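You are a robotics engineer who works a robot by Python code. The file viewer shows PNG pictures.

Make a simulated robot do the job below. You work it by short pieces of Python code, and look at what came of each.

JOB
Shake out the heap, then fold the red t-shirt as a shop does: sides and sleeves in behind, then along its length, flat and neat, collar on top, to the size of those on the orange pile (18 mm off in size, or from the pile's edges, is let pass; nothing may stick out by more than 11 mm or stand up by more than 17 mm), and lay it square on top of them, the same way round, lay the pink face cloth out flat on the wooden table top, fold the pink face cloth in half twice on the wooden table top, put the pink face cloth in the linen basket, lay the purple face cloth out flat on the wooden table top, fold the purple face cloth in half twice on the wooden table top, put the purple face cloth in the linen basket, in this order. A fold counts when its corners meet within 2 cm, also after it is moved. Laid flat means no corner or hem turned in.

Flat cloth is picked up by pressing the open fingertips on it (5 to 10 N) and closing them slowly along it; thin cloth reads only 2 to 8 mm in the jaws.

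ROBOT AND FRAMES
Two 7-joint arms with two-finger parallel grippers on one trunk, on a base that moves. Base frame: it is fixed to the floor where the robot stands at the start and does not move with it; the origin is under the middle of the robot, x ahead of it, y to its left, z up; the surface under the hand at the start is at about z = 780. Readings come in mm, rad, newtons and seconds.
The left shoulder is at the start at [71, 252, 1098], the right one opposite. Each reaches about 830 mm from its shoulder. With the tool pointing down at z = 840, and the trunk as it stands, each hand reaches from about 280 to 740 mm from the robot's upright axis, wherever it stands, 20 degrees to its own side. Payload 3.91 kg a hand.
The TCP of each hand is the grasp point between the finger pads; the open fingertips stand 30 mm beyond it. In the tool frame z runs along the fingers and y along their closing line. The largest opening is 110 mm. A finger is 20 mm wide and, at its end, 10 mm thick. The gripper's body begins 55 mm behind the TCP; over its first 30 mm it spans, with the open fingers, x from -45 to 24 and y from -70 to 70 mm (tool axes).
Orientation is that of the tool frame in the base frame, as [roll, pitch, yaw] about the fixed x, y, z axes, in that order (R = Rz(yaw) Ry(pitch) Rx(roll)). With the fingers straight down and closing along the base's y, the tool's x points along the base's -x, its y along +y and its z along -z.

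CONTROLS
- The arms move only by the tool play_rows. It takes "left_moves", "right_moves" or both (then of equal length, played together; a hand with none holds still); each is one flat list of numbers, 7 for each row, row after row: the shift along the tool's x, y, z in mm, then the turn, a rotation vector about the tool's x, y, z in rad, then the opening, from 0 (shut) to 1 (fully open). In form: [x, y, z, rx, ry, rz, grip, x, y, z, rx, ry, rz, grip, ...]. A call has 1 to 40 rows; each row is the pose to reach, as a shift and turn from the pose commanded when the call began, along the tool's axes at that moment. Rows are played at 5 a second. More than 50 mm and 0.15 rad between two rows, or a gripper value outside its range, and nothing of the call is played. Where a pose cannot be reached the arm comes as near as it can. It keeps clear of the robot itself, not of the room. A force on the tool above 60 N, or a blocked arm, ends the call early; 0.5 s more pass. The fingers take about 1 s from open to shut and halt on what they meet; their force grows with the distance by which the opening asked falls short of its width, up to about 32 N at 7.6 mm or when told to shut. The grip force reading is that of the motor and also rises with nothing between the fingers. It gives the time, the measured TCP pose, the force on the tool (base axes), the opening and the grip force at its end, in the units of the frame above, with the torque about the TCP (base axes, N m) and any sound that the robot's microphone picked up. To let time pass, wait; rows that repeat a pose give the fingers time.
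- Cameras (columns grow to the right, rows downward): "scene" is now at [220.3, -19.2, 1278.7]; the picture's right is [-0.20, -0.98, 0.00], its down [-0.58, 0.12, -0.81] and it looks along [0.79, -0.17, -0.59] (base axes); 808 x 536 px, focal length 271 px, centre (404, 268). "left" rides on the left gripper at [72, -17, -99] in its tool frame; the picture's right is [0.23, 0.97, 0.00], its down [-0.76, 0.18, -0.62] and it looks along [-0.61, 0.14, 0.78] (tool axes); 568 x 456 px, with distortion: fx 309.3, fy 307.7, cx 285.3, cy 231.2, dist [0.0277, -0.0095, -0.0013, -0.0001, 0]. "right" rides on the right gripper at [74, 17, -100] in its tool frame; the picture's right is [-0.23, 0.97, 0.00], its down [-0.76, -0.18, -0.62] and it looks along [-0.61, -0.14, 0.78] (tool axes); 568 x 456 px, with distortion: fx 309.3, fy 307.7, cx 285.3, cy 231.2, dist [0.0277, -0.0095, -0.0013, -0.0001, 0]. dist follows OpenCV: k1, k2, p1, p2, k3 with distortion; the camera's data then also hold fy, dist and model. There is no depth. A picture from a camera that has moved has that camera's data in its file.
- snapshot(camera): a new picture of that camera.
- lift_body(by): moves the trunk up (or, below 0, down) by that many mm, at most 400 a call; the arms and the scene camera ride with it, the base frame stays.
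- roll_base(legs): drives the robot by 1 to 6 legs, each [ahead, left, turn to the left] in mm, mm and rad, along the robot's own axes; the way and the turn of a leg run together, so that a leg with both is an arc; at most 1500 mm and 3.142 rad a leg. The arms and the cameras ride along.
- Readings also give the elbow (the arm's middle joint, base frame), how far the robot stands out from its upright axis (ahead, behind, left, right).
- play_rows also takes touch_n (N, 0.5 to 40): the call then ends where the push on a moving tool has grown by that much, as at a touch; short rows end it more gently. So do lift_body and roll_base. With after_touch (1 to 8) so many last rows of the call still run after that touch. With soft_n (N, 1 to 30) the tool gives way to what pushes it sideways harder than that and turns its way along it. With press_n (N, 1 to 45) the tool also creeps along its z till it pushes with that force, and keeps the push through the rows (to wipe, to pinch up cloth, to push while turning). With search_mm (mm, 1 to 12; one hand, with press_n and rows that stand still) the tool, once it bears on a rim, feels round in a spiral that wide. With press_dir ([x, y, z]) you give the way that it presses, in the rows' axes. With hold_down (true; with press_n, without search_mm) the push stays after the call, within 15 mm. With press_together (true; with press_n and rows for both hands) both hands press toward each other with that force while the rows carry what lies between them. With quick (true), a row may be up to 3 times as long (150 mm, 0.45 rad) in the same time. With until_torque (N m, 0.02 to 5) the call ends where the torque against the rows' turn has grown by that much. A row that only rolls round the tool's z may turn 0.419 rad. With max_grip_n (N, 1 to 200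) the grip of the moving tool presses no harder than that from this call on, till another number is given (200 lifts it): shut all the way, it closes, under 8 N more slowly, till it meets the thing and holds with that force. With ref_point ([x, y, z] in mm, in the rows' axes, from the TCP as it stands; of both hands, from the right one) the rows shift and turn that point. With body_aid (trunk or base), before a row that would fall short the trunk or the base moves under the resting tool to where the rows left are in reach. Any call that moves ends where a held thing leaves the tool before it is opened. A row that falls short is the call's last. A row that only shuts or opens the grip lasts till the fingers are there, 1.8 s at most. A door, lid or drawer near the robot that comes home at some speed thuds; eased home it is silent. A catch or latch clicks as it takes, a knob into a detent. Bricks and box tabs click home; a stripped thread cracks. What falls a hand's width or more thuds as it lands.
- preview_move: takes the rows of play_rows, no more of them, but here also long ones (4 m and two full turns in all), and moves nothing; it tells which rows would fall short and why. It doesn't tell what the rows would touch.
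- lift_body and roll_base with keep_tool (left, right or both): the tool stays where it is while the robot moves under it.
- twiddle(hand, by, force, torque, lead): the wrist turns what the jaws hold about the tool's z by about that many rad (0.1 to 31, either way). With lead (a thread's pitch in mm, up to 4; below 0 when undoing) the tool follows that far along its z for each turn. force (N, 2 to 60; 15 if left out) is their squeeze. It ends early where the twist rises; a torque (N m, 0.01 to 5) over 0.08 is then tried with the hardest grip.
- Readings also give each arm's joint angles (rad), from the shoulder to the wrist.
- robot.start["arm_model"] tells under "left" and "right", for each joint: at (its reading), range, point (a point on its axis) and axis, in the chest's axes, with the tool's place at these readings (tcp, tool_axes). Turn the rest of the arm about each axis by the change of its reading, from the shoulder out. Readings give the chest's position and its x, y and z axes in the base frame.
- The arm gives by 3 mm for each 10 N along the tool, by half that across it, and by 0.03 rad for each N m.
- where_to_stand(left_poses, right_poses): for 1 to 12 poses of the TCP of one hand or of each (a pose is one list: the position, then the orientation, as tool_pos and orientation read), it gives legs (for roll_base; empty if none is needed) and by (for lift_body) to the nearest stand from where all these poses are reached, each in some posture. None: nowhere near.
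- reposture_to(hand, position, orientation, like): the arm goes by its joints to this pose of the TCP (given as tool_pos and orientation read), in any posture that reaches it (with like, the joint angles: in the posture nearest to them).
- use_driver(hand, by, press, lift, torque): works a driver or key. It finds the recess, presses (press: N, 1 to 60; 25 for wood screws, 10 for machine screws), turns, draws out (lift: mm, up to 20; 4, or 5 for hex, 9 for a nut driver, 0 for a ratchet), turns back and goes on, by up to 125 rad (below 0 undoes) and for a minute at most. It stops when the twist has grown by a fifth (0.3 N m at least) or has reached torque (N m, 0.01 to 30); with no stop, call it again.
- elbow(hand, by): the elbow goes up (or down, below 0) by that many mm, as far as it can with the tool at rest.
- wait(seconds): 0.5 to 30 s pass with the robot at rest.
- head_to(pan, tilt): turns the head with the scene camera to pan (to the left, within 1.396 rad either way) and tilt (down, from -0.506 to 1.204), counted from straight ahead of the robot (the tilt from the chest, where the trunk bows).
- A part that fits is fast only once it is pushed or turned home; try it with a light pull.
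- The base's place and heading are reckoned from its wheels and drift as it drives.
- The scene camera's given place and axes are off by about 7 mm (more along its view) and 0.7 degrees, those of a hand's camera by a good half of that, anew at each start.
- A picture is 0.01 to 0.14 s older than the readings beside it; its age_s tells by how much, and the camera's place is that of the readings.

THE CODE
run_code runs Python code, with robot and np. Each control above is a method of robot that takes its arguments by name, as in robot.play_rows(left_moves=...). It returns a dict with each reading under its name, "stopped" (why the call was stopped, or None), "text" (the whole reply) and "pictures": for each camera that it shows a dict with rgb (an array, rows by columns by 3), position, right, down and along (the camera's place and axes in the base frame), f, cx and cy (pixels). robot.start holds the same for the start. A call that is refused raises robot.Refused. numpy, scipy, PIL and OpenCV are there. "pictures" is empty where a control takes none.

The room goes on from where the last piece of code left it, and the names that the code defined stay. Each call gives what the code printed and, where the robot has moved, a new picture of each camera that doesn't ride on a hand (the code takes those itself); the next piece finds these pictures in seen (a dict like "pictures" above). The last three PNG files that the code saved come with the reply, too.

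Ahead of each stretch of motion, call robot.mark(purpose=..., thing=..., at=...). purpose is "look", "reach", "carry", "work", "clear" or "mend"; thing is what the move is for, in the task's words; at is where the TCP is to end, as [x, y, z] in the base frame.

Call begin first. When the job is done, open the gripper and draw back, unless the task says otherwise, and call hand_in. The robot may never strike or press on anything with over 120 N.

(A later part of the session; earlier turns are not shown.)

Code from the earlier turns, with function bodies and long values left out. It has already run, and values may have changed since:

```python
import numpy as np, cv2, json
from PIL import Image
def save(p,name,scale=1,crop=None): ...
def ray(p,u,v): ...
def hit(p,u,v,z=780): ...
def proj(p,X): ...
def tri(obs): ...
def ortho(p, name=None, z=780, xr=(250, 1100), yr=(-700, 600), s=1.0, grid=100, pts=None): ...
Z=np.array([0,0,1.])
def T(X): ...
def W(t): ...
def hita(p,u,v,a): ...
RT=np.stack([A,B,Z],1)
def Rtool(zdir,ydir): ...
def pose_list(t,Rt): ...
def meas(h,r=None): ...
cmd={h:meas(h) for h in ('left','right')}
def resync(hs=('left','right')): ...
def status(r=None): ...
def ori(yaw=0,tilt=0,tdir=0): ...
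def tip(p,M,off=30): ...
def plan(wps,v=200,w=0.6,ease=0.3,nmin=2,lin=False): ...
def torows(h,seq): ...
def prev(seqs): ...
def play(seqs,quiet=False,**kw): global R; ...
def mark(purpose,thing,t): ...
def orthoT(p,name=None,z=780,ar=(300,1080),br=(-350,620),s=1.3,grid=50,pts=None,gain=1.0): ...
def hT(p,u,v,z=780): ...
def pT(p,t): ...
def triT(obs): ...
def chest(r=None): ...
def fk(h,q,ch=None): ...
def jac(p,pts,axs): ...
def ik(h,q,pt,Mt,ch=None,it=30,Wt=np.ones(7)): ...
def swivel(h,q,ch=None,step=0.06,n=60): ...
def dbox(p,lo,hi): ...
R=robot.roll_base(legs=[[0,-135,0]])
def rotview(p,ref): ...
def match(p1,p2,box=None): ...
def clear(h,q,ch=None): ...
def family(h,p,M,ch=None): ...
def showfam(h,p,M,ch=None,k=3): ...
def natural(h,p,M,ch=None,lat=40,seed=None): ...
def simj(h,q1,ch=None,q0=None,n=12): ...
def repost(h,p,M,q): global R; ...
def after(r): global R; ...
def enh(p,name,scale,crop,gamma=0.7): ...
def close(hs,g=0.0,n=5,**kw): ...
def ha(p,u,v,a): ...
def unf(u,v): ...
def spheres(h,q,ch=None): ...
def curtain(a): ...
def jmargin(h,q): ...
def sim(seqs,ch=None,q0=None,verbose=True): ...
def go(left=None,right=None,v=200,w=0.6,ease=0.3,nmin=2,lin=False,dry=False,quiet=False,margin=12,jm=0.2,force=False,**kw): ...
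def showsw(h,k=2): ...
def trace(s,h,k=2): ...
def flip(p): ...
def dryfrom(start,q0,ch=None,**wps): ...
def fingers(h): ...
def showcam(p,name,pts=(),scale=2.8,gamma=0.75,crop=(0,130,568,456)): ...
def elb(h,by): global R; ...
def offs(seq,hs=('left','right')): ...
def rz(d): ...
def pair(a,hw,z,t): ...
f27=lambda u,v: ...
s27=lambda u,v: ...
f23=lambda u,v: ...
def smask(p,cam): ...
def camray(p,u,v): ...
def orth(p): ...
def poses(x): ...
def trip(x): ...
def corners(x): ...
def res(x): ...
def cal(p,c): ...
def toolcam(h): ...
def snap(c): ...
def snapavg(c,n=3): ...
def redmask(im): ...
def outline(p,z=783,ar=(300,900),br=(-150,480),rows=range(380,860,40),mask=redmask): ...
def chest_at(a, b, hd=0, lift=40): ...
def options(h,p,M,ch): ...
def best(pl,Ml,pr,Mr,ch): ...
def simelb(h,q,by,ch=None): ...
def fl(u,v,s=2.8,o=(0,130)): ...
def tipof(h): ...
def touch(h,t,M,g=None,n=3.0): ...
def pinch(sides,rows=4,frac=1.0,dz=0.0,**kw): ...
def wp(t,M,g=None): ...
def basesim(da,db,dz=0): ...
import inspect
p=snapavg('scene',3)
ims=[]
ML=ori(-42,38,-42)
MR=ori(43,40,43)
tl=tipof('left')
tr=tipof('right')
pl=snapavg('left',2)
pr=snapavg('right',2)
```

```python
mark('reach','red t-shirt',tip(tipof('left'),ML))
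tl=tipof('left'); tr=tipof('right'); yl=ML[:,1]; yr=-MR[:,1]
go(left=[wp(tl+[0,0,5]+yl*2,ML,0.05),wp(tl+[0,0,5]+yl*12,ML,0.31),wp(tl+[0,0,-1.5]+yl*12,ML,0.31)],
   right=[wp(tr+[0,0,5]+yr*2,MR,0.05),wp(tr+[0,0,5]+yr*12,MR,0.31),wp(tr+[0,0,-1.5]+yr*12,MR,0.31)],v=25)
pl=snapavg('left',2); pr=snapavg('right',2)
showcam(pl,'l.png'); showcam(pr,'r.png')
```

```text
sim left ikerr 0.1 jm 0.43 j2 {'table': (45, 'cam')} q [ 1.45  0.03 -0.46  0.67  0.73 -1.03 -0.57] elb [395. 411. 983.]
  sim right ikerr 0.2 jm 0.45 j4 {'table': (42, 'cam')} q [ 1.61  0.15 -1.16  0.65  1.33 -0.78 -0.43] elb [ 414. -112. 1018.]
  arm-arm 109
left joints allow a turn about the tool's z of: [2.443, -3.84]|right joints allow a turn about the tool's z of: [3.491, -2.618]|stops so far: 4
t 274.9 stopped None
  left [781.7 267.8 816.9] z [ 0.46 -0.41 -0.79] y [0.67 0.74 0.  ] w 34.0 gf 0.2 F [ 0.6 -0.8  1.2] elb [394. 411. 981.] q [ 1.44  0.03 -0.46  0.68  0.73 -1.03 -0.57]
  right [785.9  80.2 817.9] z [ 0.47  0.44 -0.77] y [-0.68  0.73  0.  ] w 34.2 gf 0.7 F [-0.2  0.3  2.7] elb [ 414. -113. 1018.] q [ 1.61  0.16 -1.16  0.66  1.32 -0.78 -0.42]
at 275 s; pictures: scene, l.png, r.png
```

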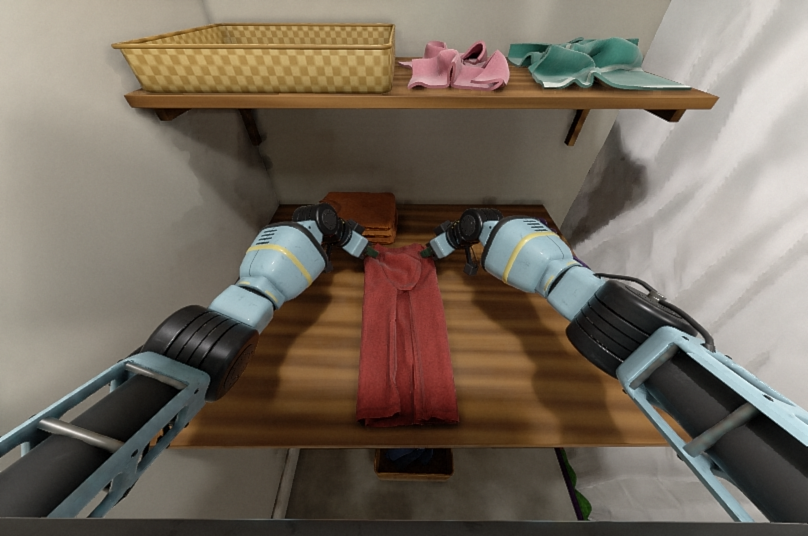

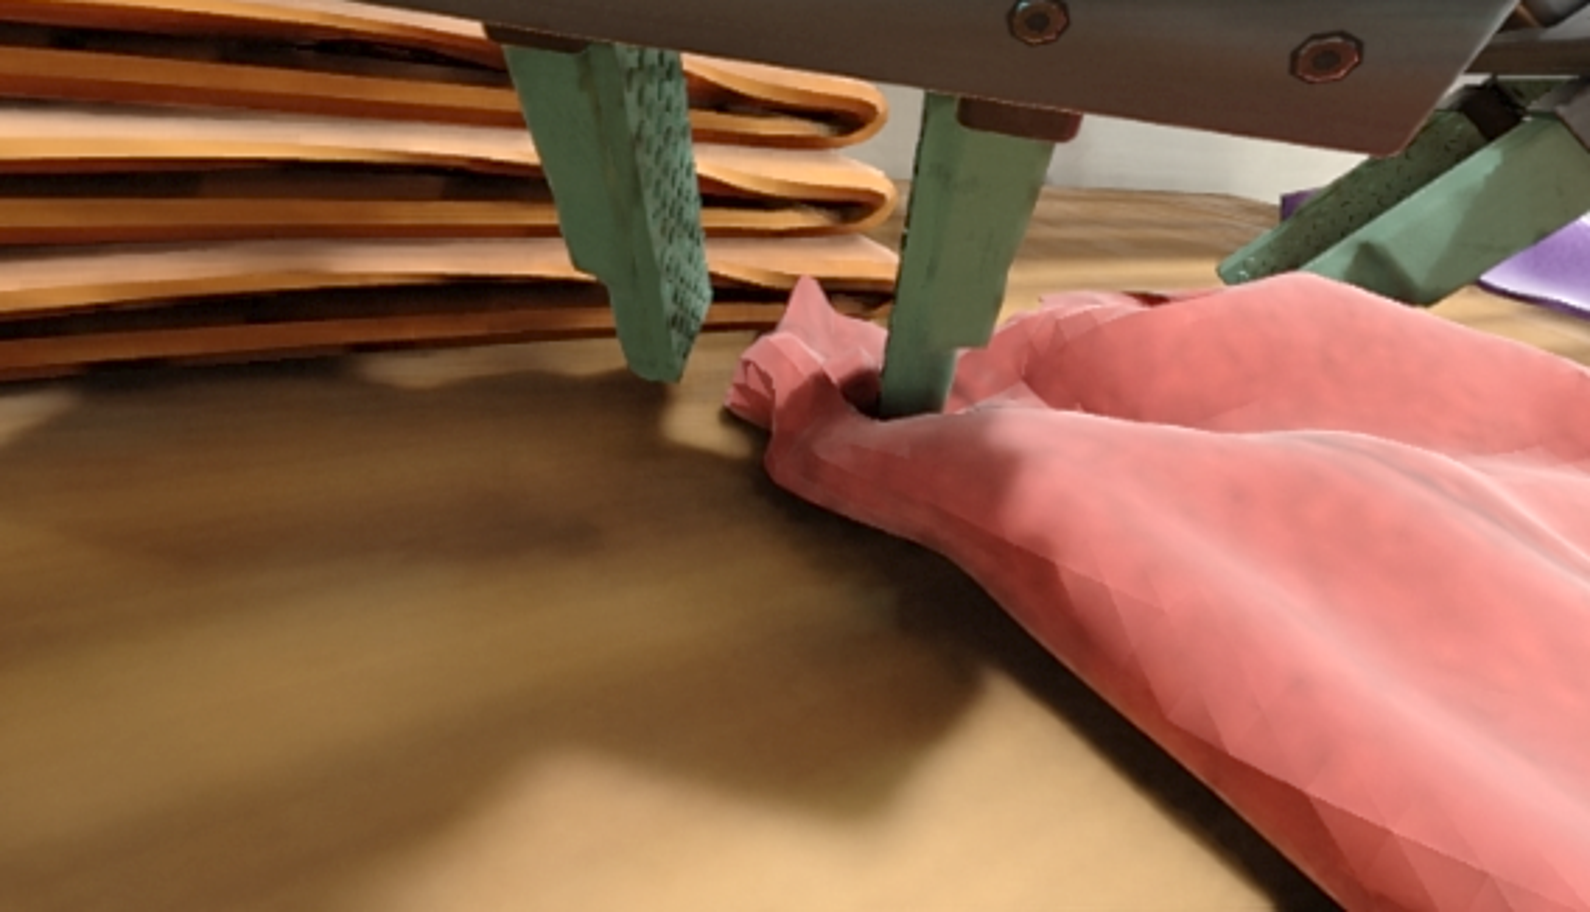

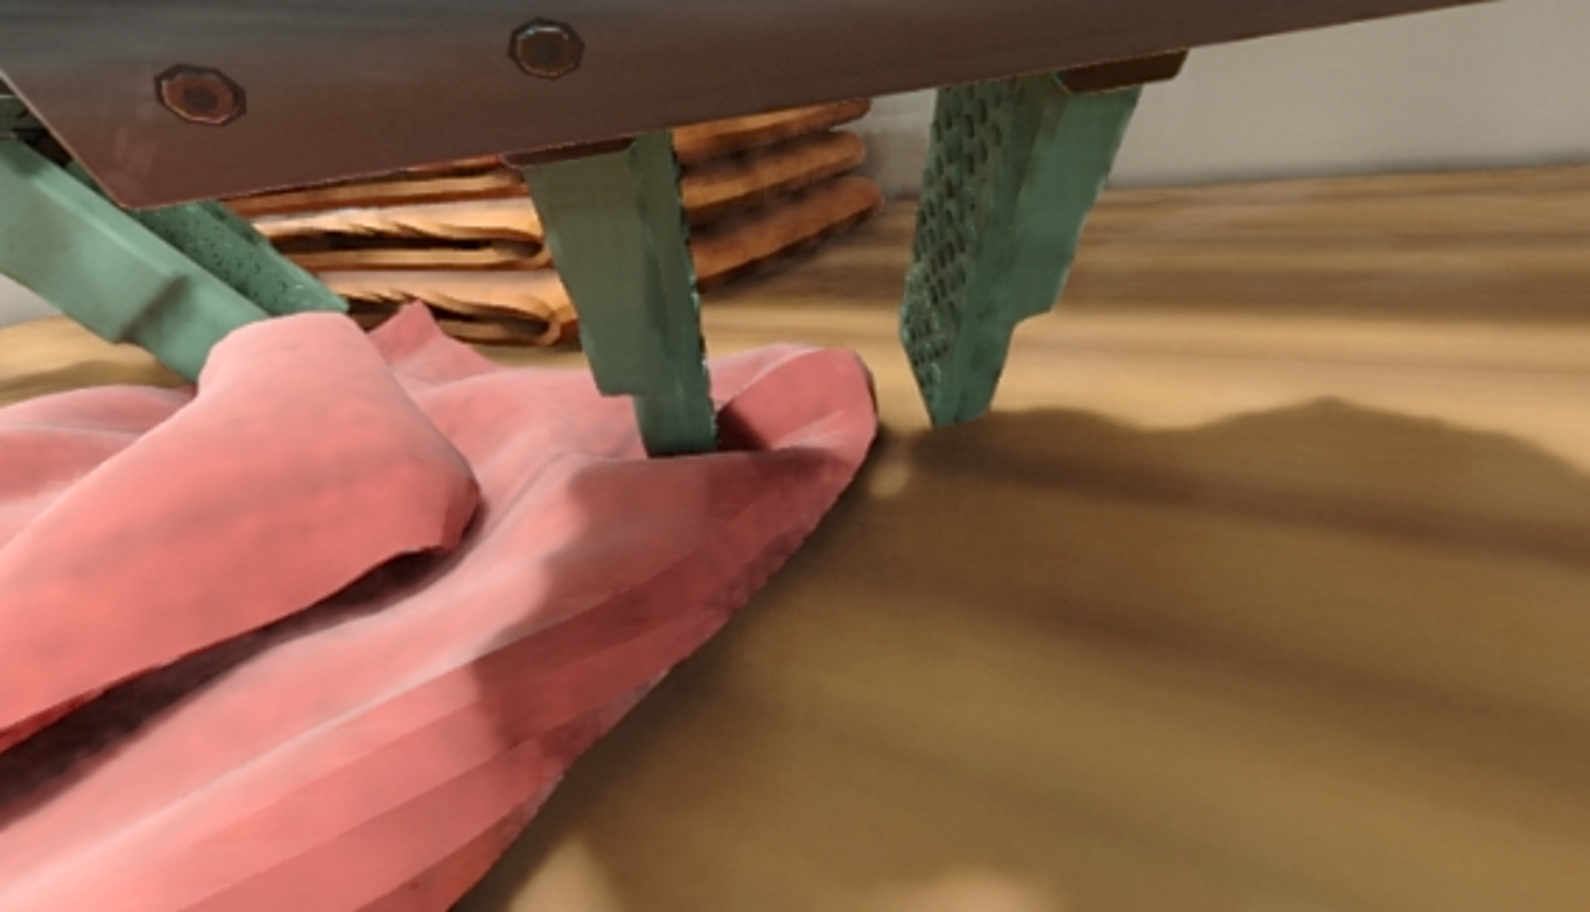

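```python
pinch({'left':-1,'right':+1},rows=4,frac=0.85)
pl=snapavg('left',2); pr=snapavg('right',2)
showcam(pl,'l.png'); showcam(pr,'r.png'); print(tipof('left'),tipof('right'))
q0={h:np.array(R[h+'_joint angles']) for h in ('left','right')}
def sym(a,z,c,hw,yaw,tilt,td,g=None):
    return wp((a,c+hw,z),ori(-yaw,tilt,-td),g), wp((a,c-hw,z),ori(yaw,tilt,td),g)
for yw,tl_,td in ((70,45,45),(80,42,55),(65,50,40)):
    print('==',yw,tl_,td)
    A=[sym(770,835,173,74,48,40,45),sym(700,900,168,76,(48+yw)/2,tl_,td),sym(630,955,163,77,yw,tl_,td)]
    st,q=dryfrom(dict(cmd),q0,left=[x[0] for x in A],right=[x[1] for x in A])
    cp,cM=chest(); ch=(cp+[-150,0,0],cM); st={h:(v[0]+[-150,0,0],v[1]) for h,v in st.items()}
    B=[sym(430,880,156,77,85,38,50),sym(380,810,152,77,90,32,50)]
    st,q=dryfrom(st,q,ch,left=[x[0] for x in B],right=[x[1] for x in B])
```

```text
left joints allow a turn about the tool's z of: [2.618, -3.84]|right joints allow a turn about the tool's z of: [3.491, -2.618]|stops so far: 4
t 276.0 stopped None
  left [772.5 258.2 816.5] z [ 0.46 -0.42 -0.78] y [ 0.67  0.74 -0.  ] w 3.8 gf 12.0 F [ 1.5 -0.7  1.8] elb [387. 414. 968.] q [ 1.4   0.04 -0.47  0.78  0.7  -1.05 -0.52]
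  right [777.5  89.7 817.7] z [ 0.48  0.44 -0.76] y [-0.68  0.73 -0.  ] w 4.2 gf 4.6 F [ 1.  -0.4  3.5] elb [ 412. -121. 1013.] q [ 1.59  0.18 -1.18  0.75  1.27 -0.78 -0.33]
[787.43 245.19 792.06] [791.79 102.81 794.02]
== 70 45 45
  sim left ikerr 0.1 jm 0.45 j2 {'wall': (16, 'elbow'), 'table': (56, 'cam')} q [ 1.18  0.31 -0.49  1.89  0.78 -1.52 -0.44] elb [333. 504. 920.]
  sim right ikerr 0.1 jm 0.61 j4 {'table': (53, 'cam')} q [ 1.67  0.71 -1.22  1.9   1.07 -1.02 -0.04] elb [ 363. -284. 1058.]
  arm-arm 111
--
  sim left ikerr 0.2 jm 0.49 j6 {'wall': (-12, 'elbow')} q [ 0.95  0.42 -0.72  2.01  0.69 -1.48 -0.65] elb [118. 534. 879.]
  sim right ikerr 0.2 jm 0.58 j4 {} q [ 1.52  0.76 -1.43  2.04  0.91 -1.03 -0.24] elb [ 185. -298. 1018.]
  arm-arm 157
--
== 80 42 55
  sim left ikerr 0.1 jm 0.44 j6 {'wall': (16, 'elbow'), 'table': (56, 'cam')} q [ 1.24  0.31 -0.48  1.79  0.93 -1.57 -0.63] elb [345. 504. 933.]
  sim right ikerr 0.0 jm 0.61 j4 {'table': (53, 'cam')} q [ 1.68  0.69 -1.18  1.8   1.28 -1.05 -0.35] elb [ 367. -279. 1060.]
  arm-arm 111
--
  sim left ikerr 0.2 jm 0.44 j6 {'wall': (-8, 'elbow')} q [ 0.94  0.41 -0.7   2.01  0.68 -1.49 -0.67] elb [115. 530. 876.]
  sim right ikerr 0.2 jm 0.58 j4 {} q [ 1.48  0.76 -1.39  2.04  0.91 -1.05 -0.26] elb [ 182. -297. 1011.]
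  arm-arm 159
--
== 65 50 40
  sim left ikerr 0.1 jm 0.45 j2 {'wall': (15, 'elbow'), 'table': (48, 'elbow')} q [ 1.11  0.32 -0.49  1.96  0.68 -1.44 -0.37] elb [317. 506. 905.]
  sim right ikerr 0.1 jm 0.61 j4 {'table': (53, 'cam')} q [ 1.62  0.73 -1.21  1.97  0.89 -0.98  0.13] elb [ 355. -290. 1047.]
  arm-arm 111
--
  sim left ikerr 0.1 jm 0.52 j6 {'wall': (-14, 'elbow')} q [ 0.96  0.43 -0.73  2.01  0.69 -1.47 -0.64] elb [119. 536. 881.]
  sim right ikerr 0.1 jm 0.58 j4 {} q [ 1.54  0.77 -1.45  2.04  0.91 -1.01 -0.23] elb [ 187. -298. 1023.]
  arm-arm 150
--
at 276 s; pictures: scene, l.png, r.png
```

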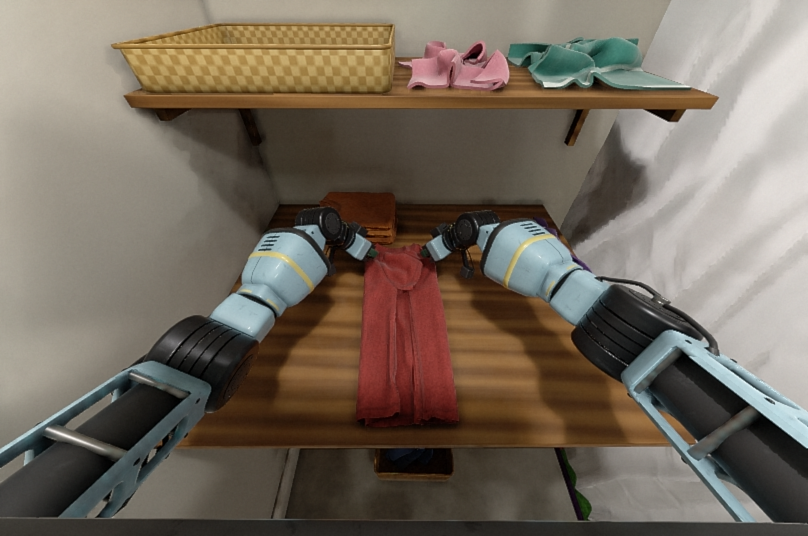

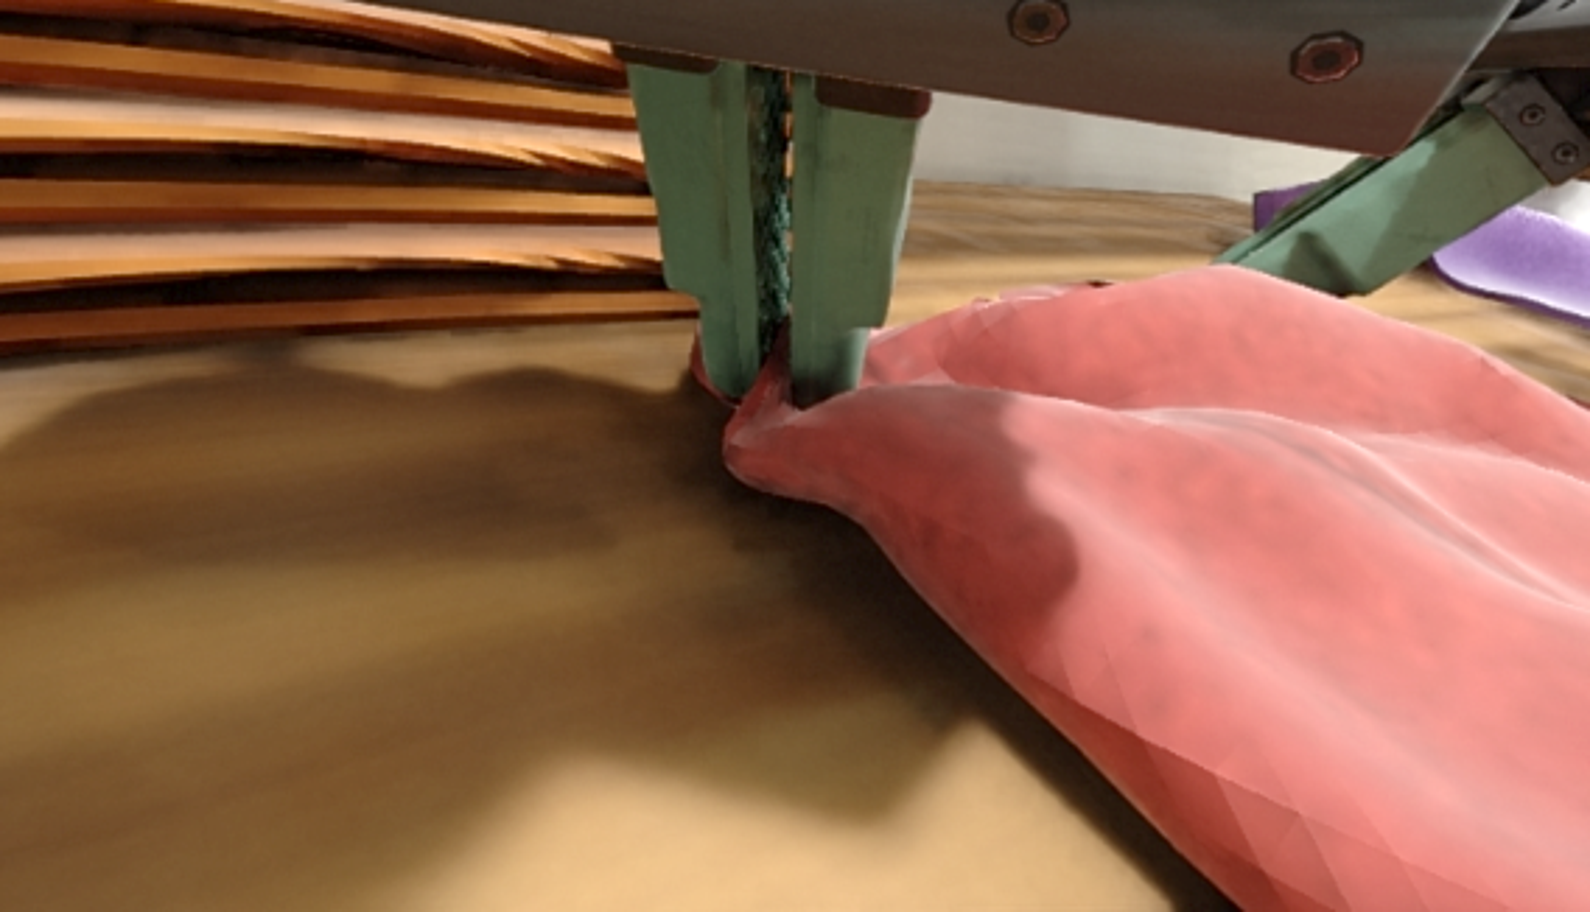

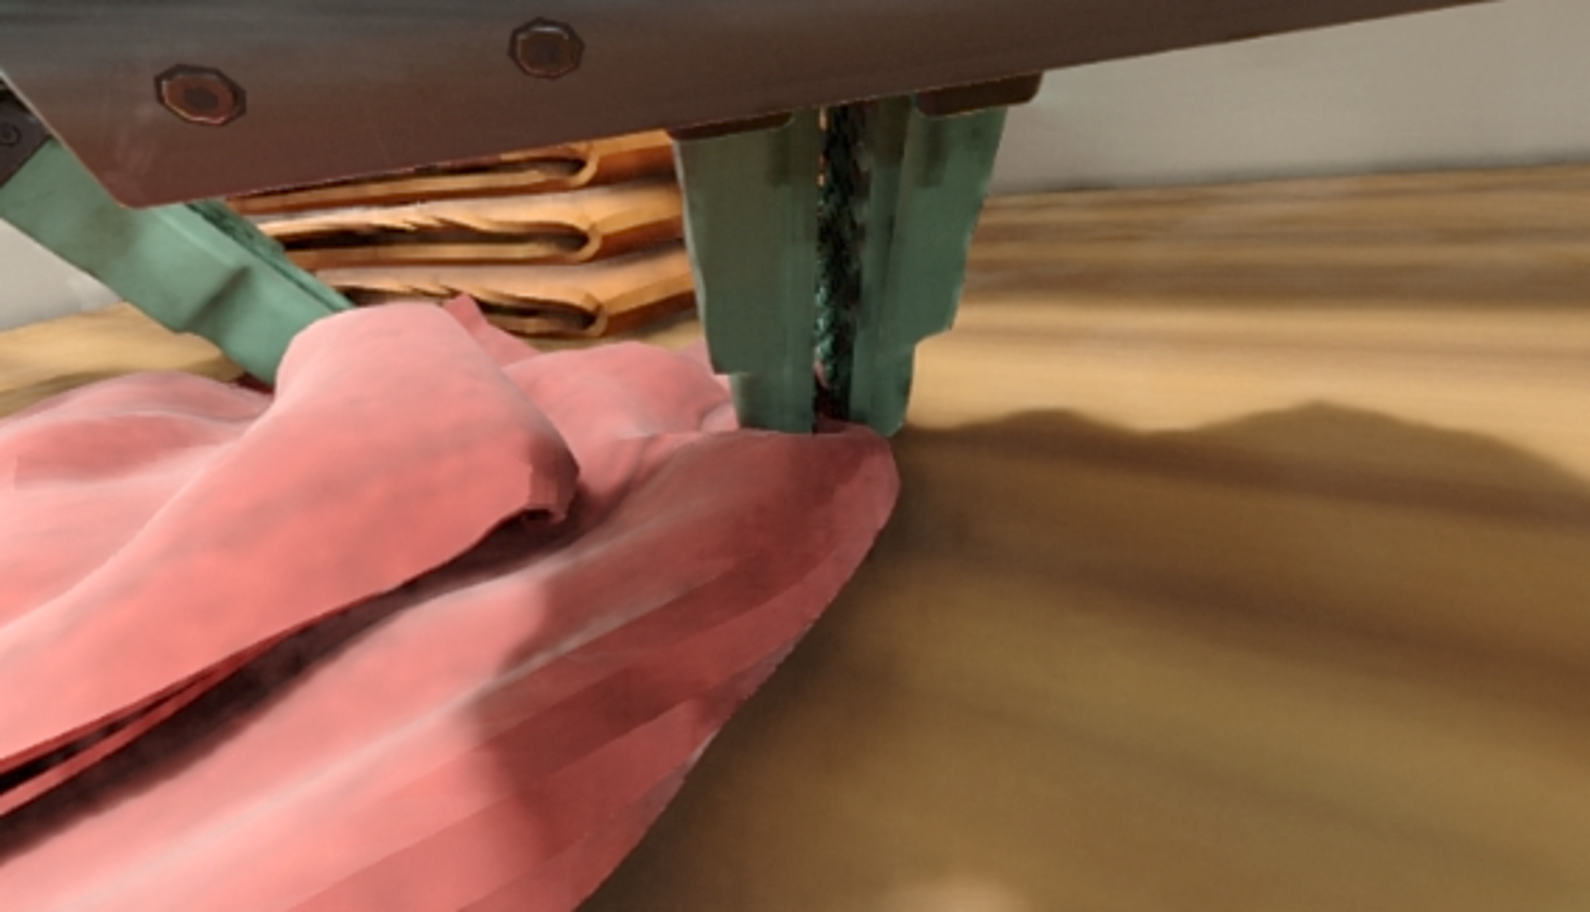

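```python
for el_ in (0,-6):
  for yw,tl_,td in ((65,42,25),(70,38,35)):
    print('==',el_,yw,tl_,td)
    q0={h:np.array(R[h+'_joint angles']) for h in ('left','right')}
    if el_: 
        q0['left']=min(swivel('left',q0['left']),key=lambda x:abs(x[1][1]-385)+0.3*abs(x[1][2]-960))[0]; print(fk('left',q0['left'])[2][3])
    A=[sym(770,835,174,74,48,40,42),sym(715,895,175,76,(48+yw)/2,tl_,(42+td)/2),sym(665,952,176,77,yw,tl_,td)]
    st,q=dryfrom(dict(cmd),q0,left=[x[0] for x in A],right=[x[1] for x in A])
    d=np.array([-185,-45,0]); cp,cM=chest(); ch=(cp+d,cM); st={h:(v[0]+d,v[1]) for h,v in st.items()}
    B=[sym(430,880,148,77,80,35,35),sym(380,810,152,77,88,30,35)]
    st,q=dryfrom(st,q,ch,left=[x[0] for x in B],right=[x[1] for x in B])
```

```text
== 0 65 42 25
  sim left ikerr 0.2 jm 0.44 j6 {'wall': (27, 'elbow'), 'table': (56, 'cam')} q [ 1.27  0.29 -0.6   1.81  0.55 -1.57 -0.37] elb [353. 493. 938.]
  sim right ikerr 0.2 jm 0.62 j2 {'table': (53, 'cam')} q [ 1.78  0.55 -1.33  1.79  0.86 -1.2   0.14] elb [ 396. -238. 1075.]
  arm-arm 100
--
  sim left ikerr 0.2 jm 0.44 j6 {'wall': (14, 'elbow')} q [ 1.01  0.48 -0.73  1.96  0.64 -1.48 -0.66] elb [ 94. 507. 896.]
  sim right ikerr 0.2 jm 0.72 j4 {} q [ 1.63  0.55 -1.54  1.89  0.82 -1.14 -0.09] elb [ 197. -281. 1028.]
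  arm-arm 105
--
== 0 70 38 35
  sim left ikerr 0.0 jm 0.41 j6 {'wall': (27, 'elbow'), 'table': (56, 'cam')} q [ 1.31  0.29 -0.57  1.73  0.7  -1.59 -0.47] elb [361. 494. 949.]
  sim right ikerr 0.1 jm 0.62 j2 {'table': (53, 'cam')} q [ 1.79  0.56 -1.3   1.72  1.05 -1.16 -0.06] elb [ 396. -240. 1079.]
  arm-arm 109
--
  sim left ikerr 0.2 jm 0.42 j6 {'wall': (16, 'elbow')} q [ 1.01  0.48 -0.72  1.96  0.63 -1.49 -0.66] elb [ 93. 505. 894.]
  sim right ikerr 0.2 jm 0.72 j4 {} q [ 1.62  0.55 -1.52  1.89  0.81 -1.15 -0.09] elb [ 196. -281. 1025.]
  arm-arm 123
--
== -6 65 42 25
[380.42 385.54 961.74]
  sim left ikerr 0.2 jm 0.32 j6 {'table': (46, 'elbow')} q [ 1.15  0.06 -0.37  1.81  0.34 -1.68 -0.61] elb [335. 426. 905.]
  sim right ikerr 0.2 jm 0.62 j2 {'table': (53, 'cam')} q [ 1.78  0.55 -1.33  1.79  0.86 -1.2   0.14] elb [ 396. -238. 1075.]
  arm-arm 100
--
  sim left ikerr 0.2 jm 0.32 j6 {'wall': (79, 'elbow')} q [ 0.85  0.26 -0.47  1.96  0.47 -1.64 -0.9 ] elb [ 64. 442. 852.]
  sim right ikerr 0.2 jm 0.72 j4 {} q [ 1.63  0.55 -1.54  1.89  0.82 -1.14 -0.09] elb [ 197. -281. 1028.]
  arm-arm 105
--
== -6 70 38 35
[380.42 385.54 961.74]
  sim left ikerr 0.0 jm 0.27 j6 {'table': (56, 'cam')} q [ 1.2   0.07 -0.32  1.73  0.47 -1.74 -0.69] elb [348. 428. 918.]
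  sim right ikerr 0.1 jm 0.62 j2 {'table': (53, 'cam')} q [ 1.79  0.56 -1.3   1.72  1.05 -1.16 -0.06] elb [ 396. -240. 1079.]
  arm-arm 109
--
  sim left ikerr 0.2 jm 0.27 j6 {} q [ 0.85  0.25 -0.46  1.96  0.46 -1.64 -0.91] elb [ 64. 440. 852.]
  sim right ikerr 0.2 jm 0.72 j4 {} q [ 1.62  0.55 -1.52  1.89  0.81 -1.15 -0.09] elb [ 196. -281. 1025.]
  arm-arm 123
--
at 276 s; pictures: none, as the robot has not moved
```

```python
mark('work','red t-shirt',(650,250,975))
after(robot.roll_base(legs=[[0,-45,0]],keep_tool='both'))
print(tipof('left'),tipof('right'))
A=[sym(770,835,174,74,48,40,42),sym(715,895,173,76,58,39,38),sym(665,952,172,77,70,38,35)]
go(left=[x[0] for x in A],right=[x[1] for x in A],v=130)
p=snapavg('scene',3); pl=snapavg('left',2); pr=snapavg('right',2)
save(p,'s.png',3,(250,150,600,470)); showcam(pl,'l.png'); showcam(pr,'r.png')
```

```text
Traceback (most recent call last):
  File "code127", line 1, in <module>
    mark('work','red t-shirt',(650,250,975))
    ~~~~^^^^^^^^^^^^^^^^^^^^^^^^^^^^^^^^^^^^
  File "code8", line 80, in mark
    def mark(purpose,thing,t): robot.mark(purpose=purpose,thing=thing,at=[float(x) for x in W(t)])
                                                                                            ~^^^
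  File "code3", line 6, in W
    def W(t): return t[0]*A+t[1]*B+t[2]*Z
                     ~~~~~~~~~~~~~^~~~~~~
ValueError: setting an array element with a sequence. The requested array has an inhomogeneous shape after 3 dimensions. The detected shape was (2450, 2, 3) + inhomogeneous part.
at 276 s; pictures: none, as the robot has not moved
```

```python
A=RT[:,0].copy(); B=RT[:,1].copy(); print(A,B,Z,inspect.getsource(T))
def names_used():
    import types
    u=set()
    for k,f in list(globals().items()):
        if isinstance(f,types.FunctionType):
            st_=[f.__code__]
            while st_:
                c_=st_.pop(); u|=set(c_.co_names); st_+=[x for x in c_.co_consts if isinstance(x,types.CodeType)]
    return sorted(n for n in u if n in globals() and not isinstance(globals()[n],(types.FunctionType,types.ModuleType)))
print(names_used())
mark('work','red t-shirt',(650,250,975))
after(robot.roll_base(legs=[[0,-45,0]],keep_tool='both'))
print(tipof('left'),tipof('right'))
def gosym(L_,**kw): return go(left=[x[0] for x in L_],right=[x[1] for x in L_],**kw)
gosym([sym(770,835,174,74,48,40,42),sym(715,895,173,76,58,39,38),sym(665,952,172,77,70,38,35)],v=130)
p=snapavg('scene',3); pl=snapavg('left',2); pr=snapavg('right',2)
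save(p,'s.png',3,(250,150,600,470)); showcam(pl,'l.png'); showcam(pr,'r.png')
```

```text
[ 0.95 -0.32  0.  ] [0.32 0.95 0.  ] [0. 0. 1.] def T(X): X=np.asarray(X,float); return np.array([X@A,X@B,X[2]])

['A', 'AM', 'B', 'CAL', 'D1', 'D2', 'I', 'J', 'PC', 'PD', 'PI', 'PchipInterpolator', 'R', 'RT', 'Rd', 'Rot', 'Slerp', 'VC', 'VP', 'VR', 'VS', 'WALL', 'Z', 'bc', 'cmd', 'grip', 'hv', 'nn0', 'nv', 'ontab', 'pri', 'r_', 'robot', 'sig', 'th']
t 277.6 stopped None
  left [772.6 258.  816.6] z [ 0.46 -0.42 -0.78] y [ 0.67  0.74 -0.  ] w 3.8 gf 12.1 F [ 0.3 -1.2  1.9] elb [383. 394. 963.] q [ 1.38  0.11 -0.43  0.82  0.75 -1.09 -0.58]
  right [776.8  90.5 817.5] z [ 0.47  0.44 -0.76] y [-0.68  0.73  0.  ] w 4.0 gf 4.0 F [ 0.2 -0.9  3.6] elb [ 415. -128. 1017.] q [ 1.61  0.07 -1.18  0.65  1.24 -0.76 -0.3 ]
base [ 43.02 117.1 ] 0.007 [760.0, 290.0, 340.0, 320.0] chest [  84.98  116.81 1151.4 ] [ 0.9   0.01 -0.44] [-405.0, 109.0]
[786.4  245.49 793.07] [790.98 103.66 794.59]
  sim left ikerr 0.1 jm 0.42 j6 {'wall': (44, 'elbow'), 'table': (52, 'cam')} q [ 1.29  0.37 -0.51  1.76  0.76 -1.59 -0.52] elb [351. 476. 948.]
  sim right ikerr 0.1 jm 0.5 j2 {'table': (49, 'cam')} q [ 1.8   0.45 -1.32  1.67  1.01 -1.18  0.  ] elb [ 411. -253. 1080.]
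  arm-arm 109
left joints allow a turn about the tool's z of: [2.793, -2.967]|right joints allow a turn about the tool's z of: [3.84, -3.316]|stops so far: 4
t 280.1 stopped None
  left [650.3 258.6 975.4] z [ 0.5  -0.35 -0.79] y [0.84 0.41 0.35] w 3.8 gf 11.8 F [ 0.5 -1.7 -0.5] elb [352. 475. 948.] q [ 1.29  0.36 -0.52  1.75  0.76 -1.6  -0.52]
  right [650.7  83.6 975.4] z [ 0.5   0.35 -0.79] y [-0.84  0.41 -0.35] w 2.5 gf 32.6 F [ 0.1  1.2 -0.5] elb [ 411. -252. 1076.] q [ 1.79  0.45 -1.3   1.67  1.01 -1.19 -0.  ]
at 280 s; pictures: scene, s.png, l.png, r.png
```

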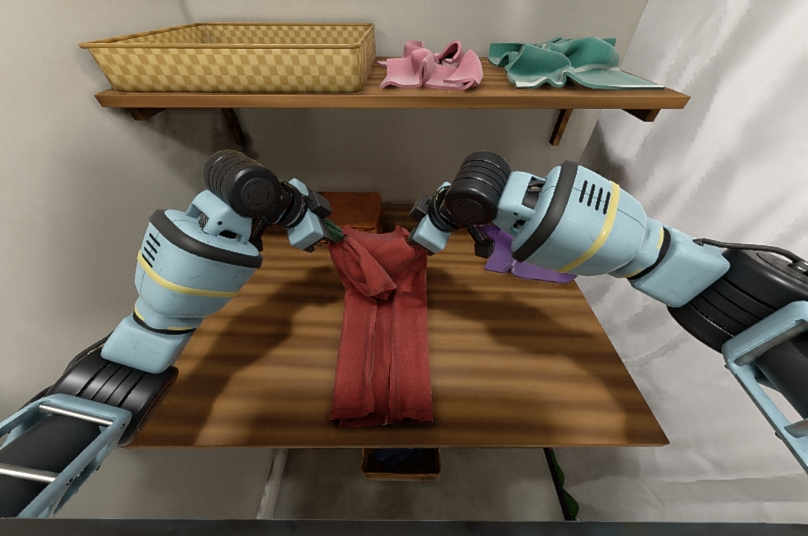

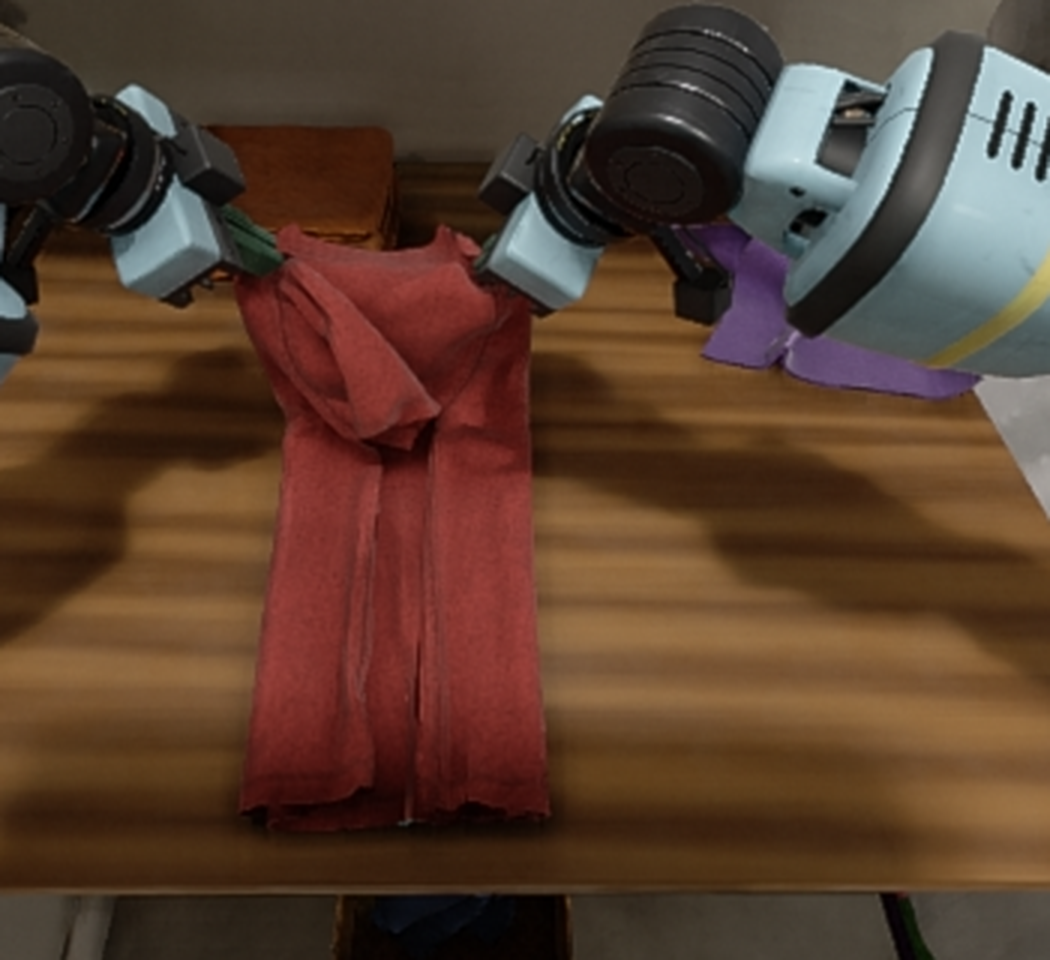

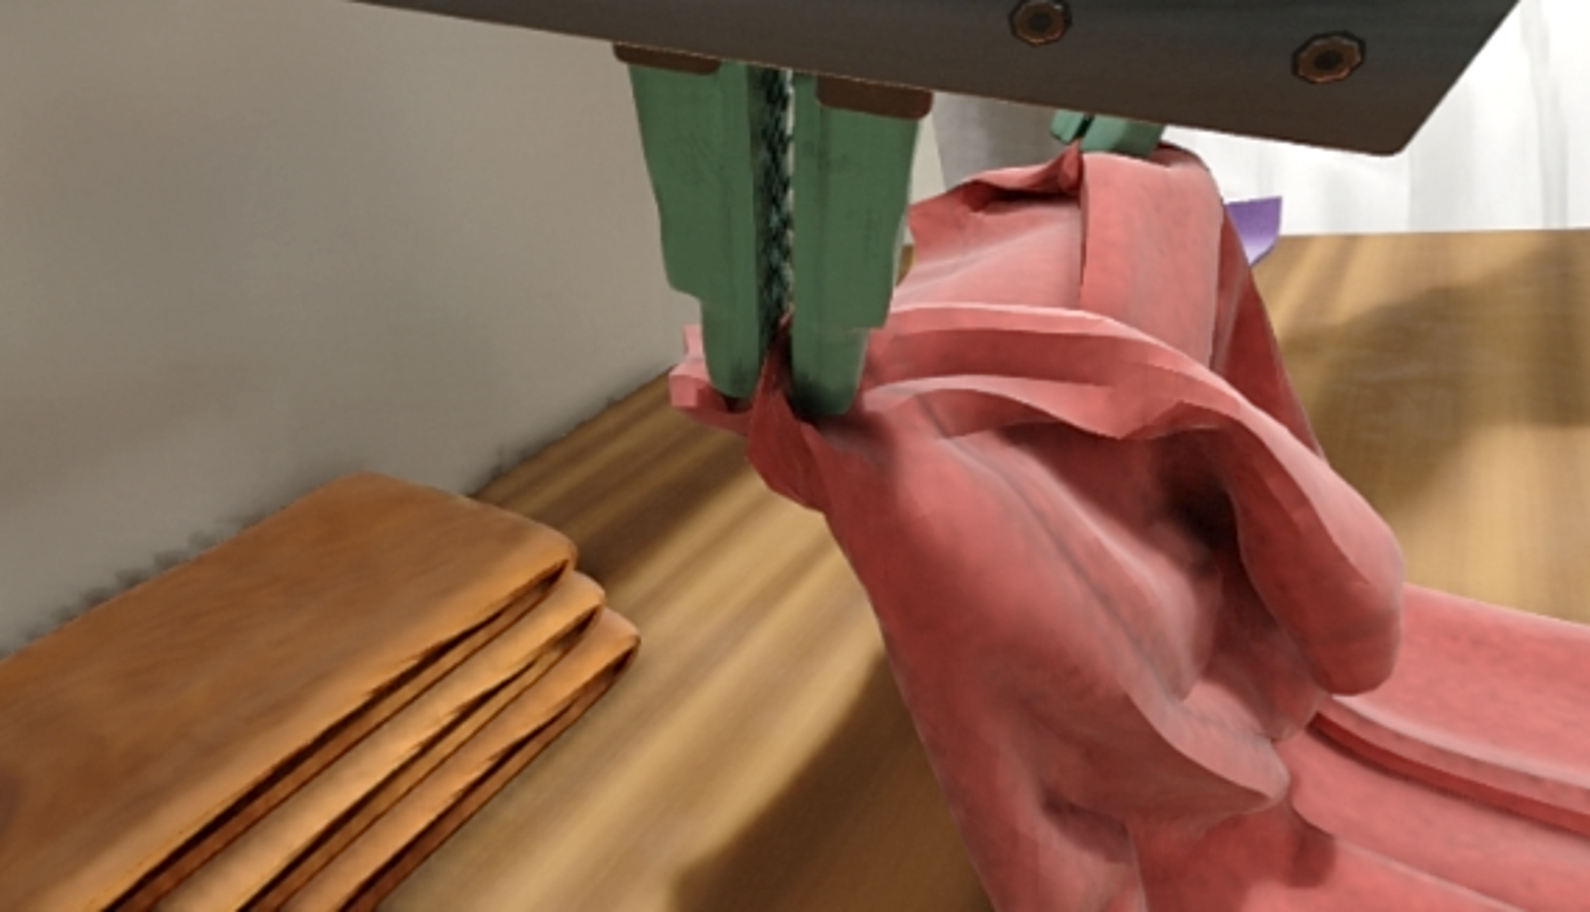

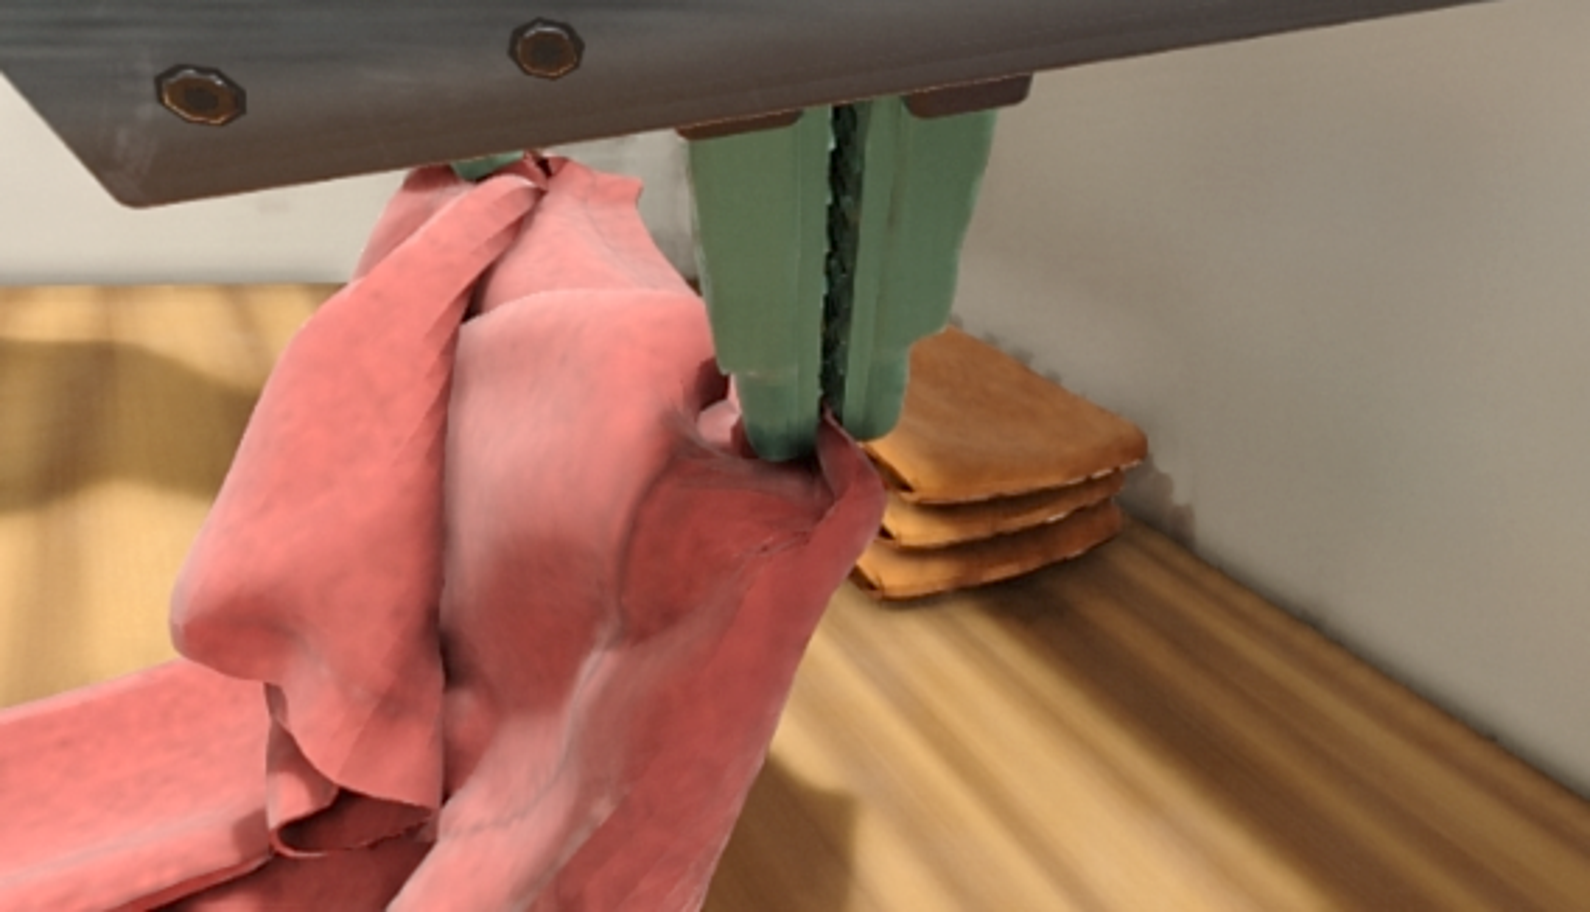

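```python
mark('work','red t-shirt',(470,245,975))
after(robot.roll_base(legs=[[-175,-12,0]]))
print(tipof('left'),tipof('right'))
p=snapavg('scene',3); pl=snapavg('left',2); pr=snapavg('right',2)
save(p,'s.png',3,(250,150,600,470)); showcam(pl,'l.png'); showcam(pr,'r.png')
```

```text
t 282.3 stopped None
  left [472.7 246.2 975.8] z [ 0.5  -0.35 -0.79] y [0.84 0.42 0.35] w 3.8 gf 12.1 F [ 0.5 -1.6 -0.5] elb [174. 461. 948.] q [ 1.29  0.36 -0.52  1.75  0.76 -1.6  -0.52]
  right [472.8  71.7 976.2] z [ 0.5   0.36 -0.79] y [-0.84  0.41 -0.35] w 2.5 gf 32.0 F [-0.1  0.9 -0.4] elb [ 236. -265. 1076.] q [ 1.79  0.45 -1.3   1.67  1.01 -1.19 -0.  ]
base [-136.2   103.28] 0.004 [640.0, 290.0, 430.0, 440.0] chest [ -92.11  102.34 1151.2 ] [ 0.9   0.01 -0.44] [-405.0, 109.0]
[487.82 235.73 952.09] [487.9   82.34 952.55]
at 283 s; pictures: scene, s.png, l.png, r.png
```

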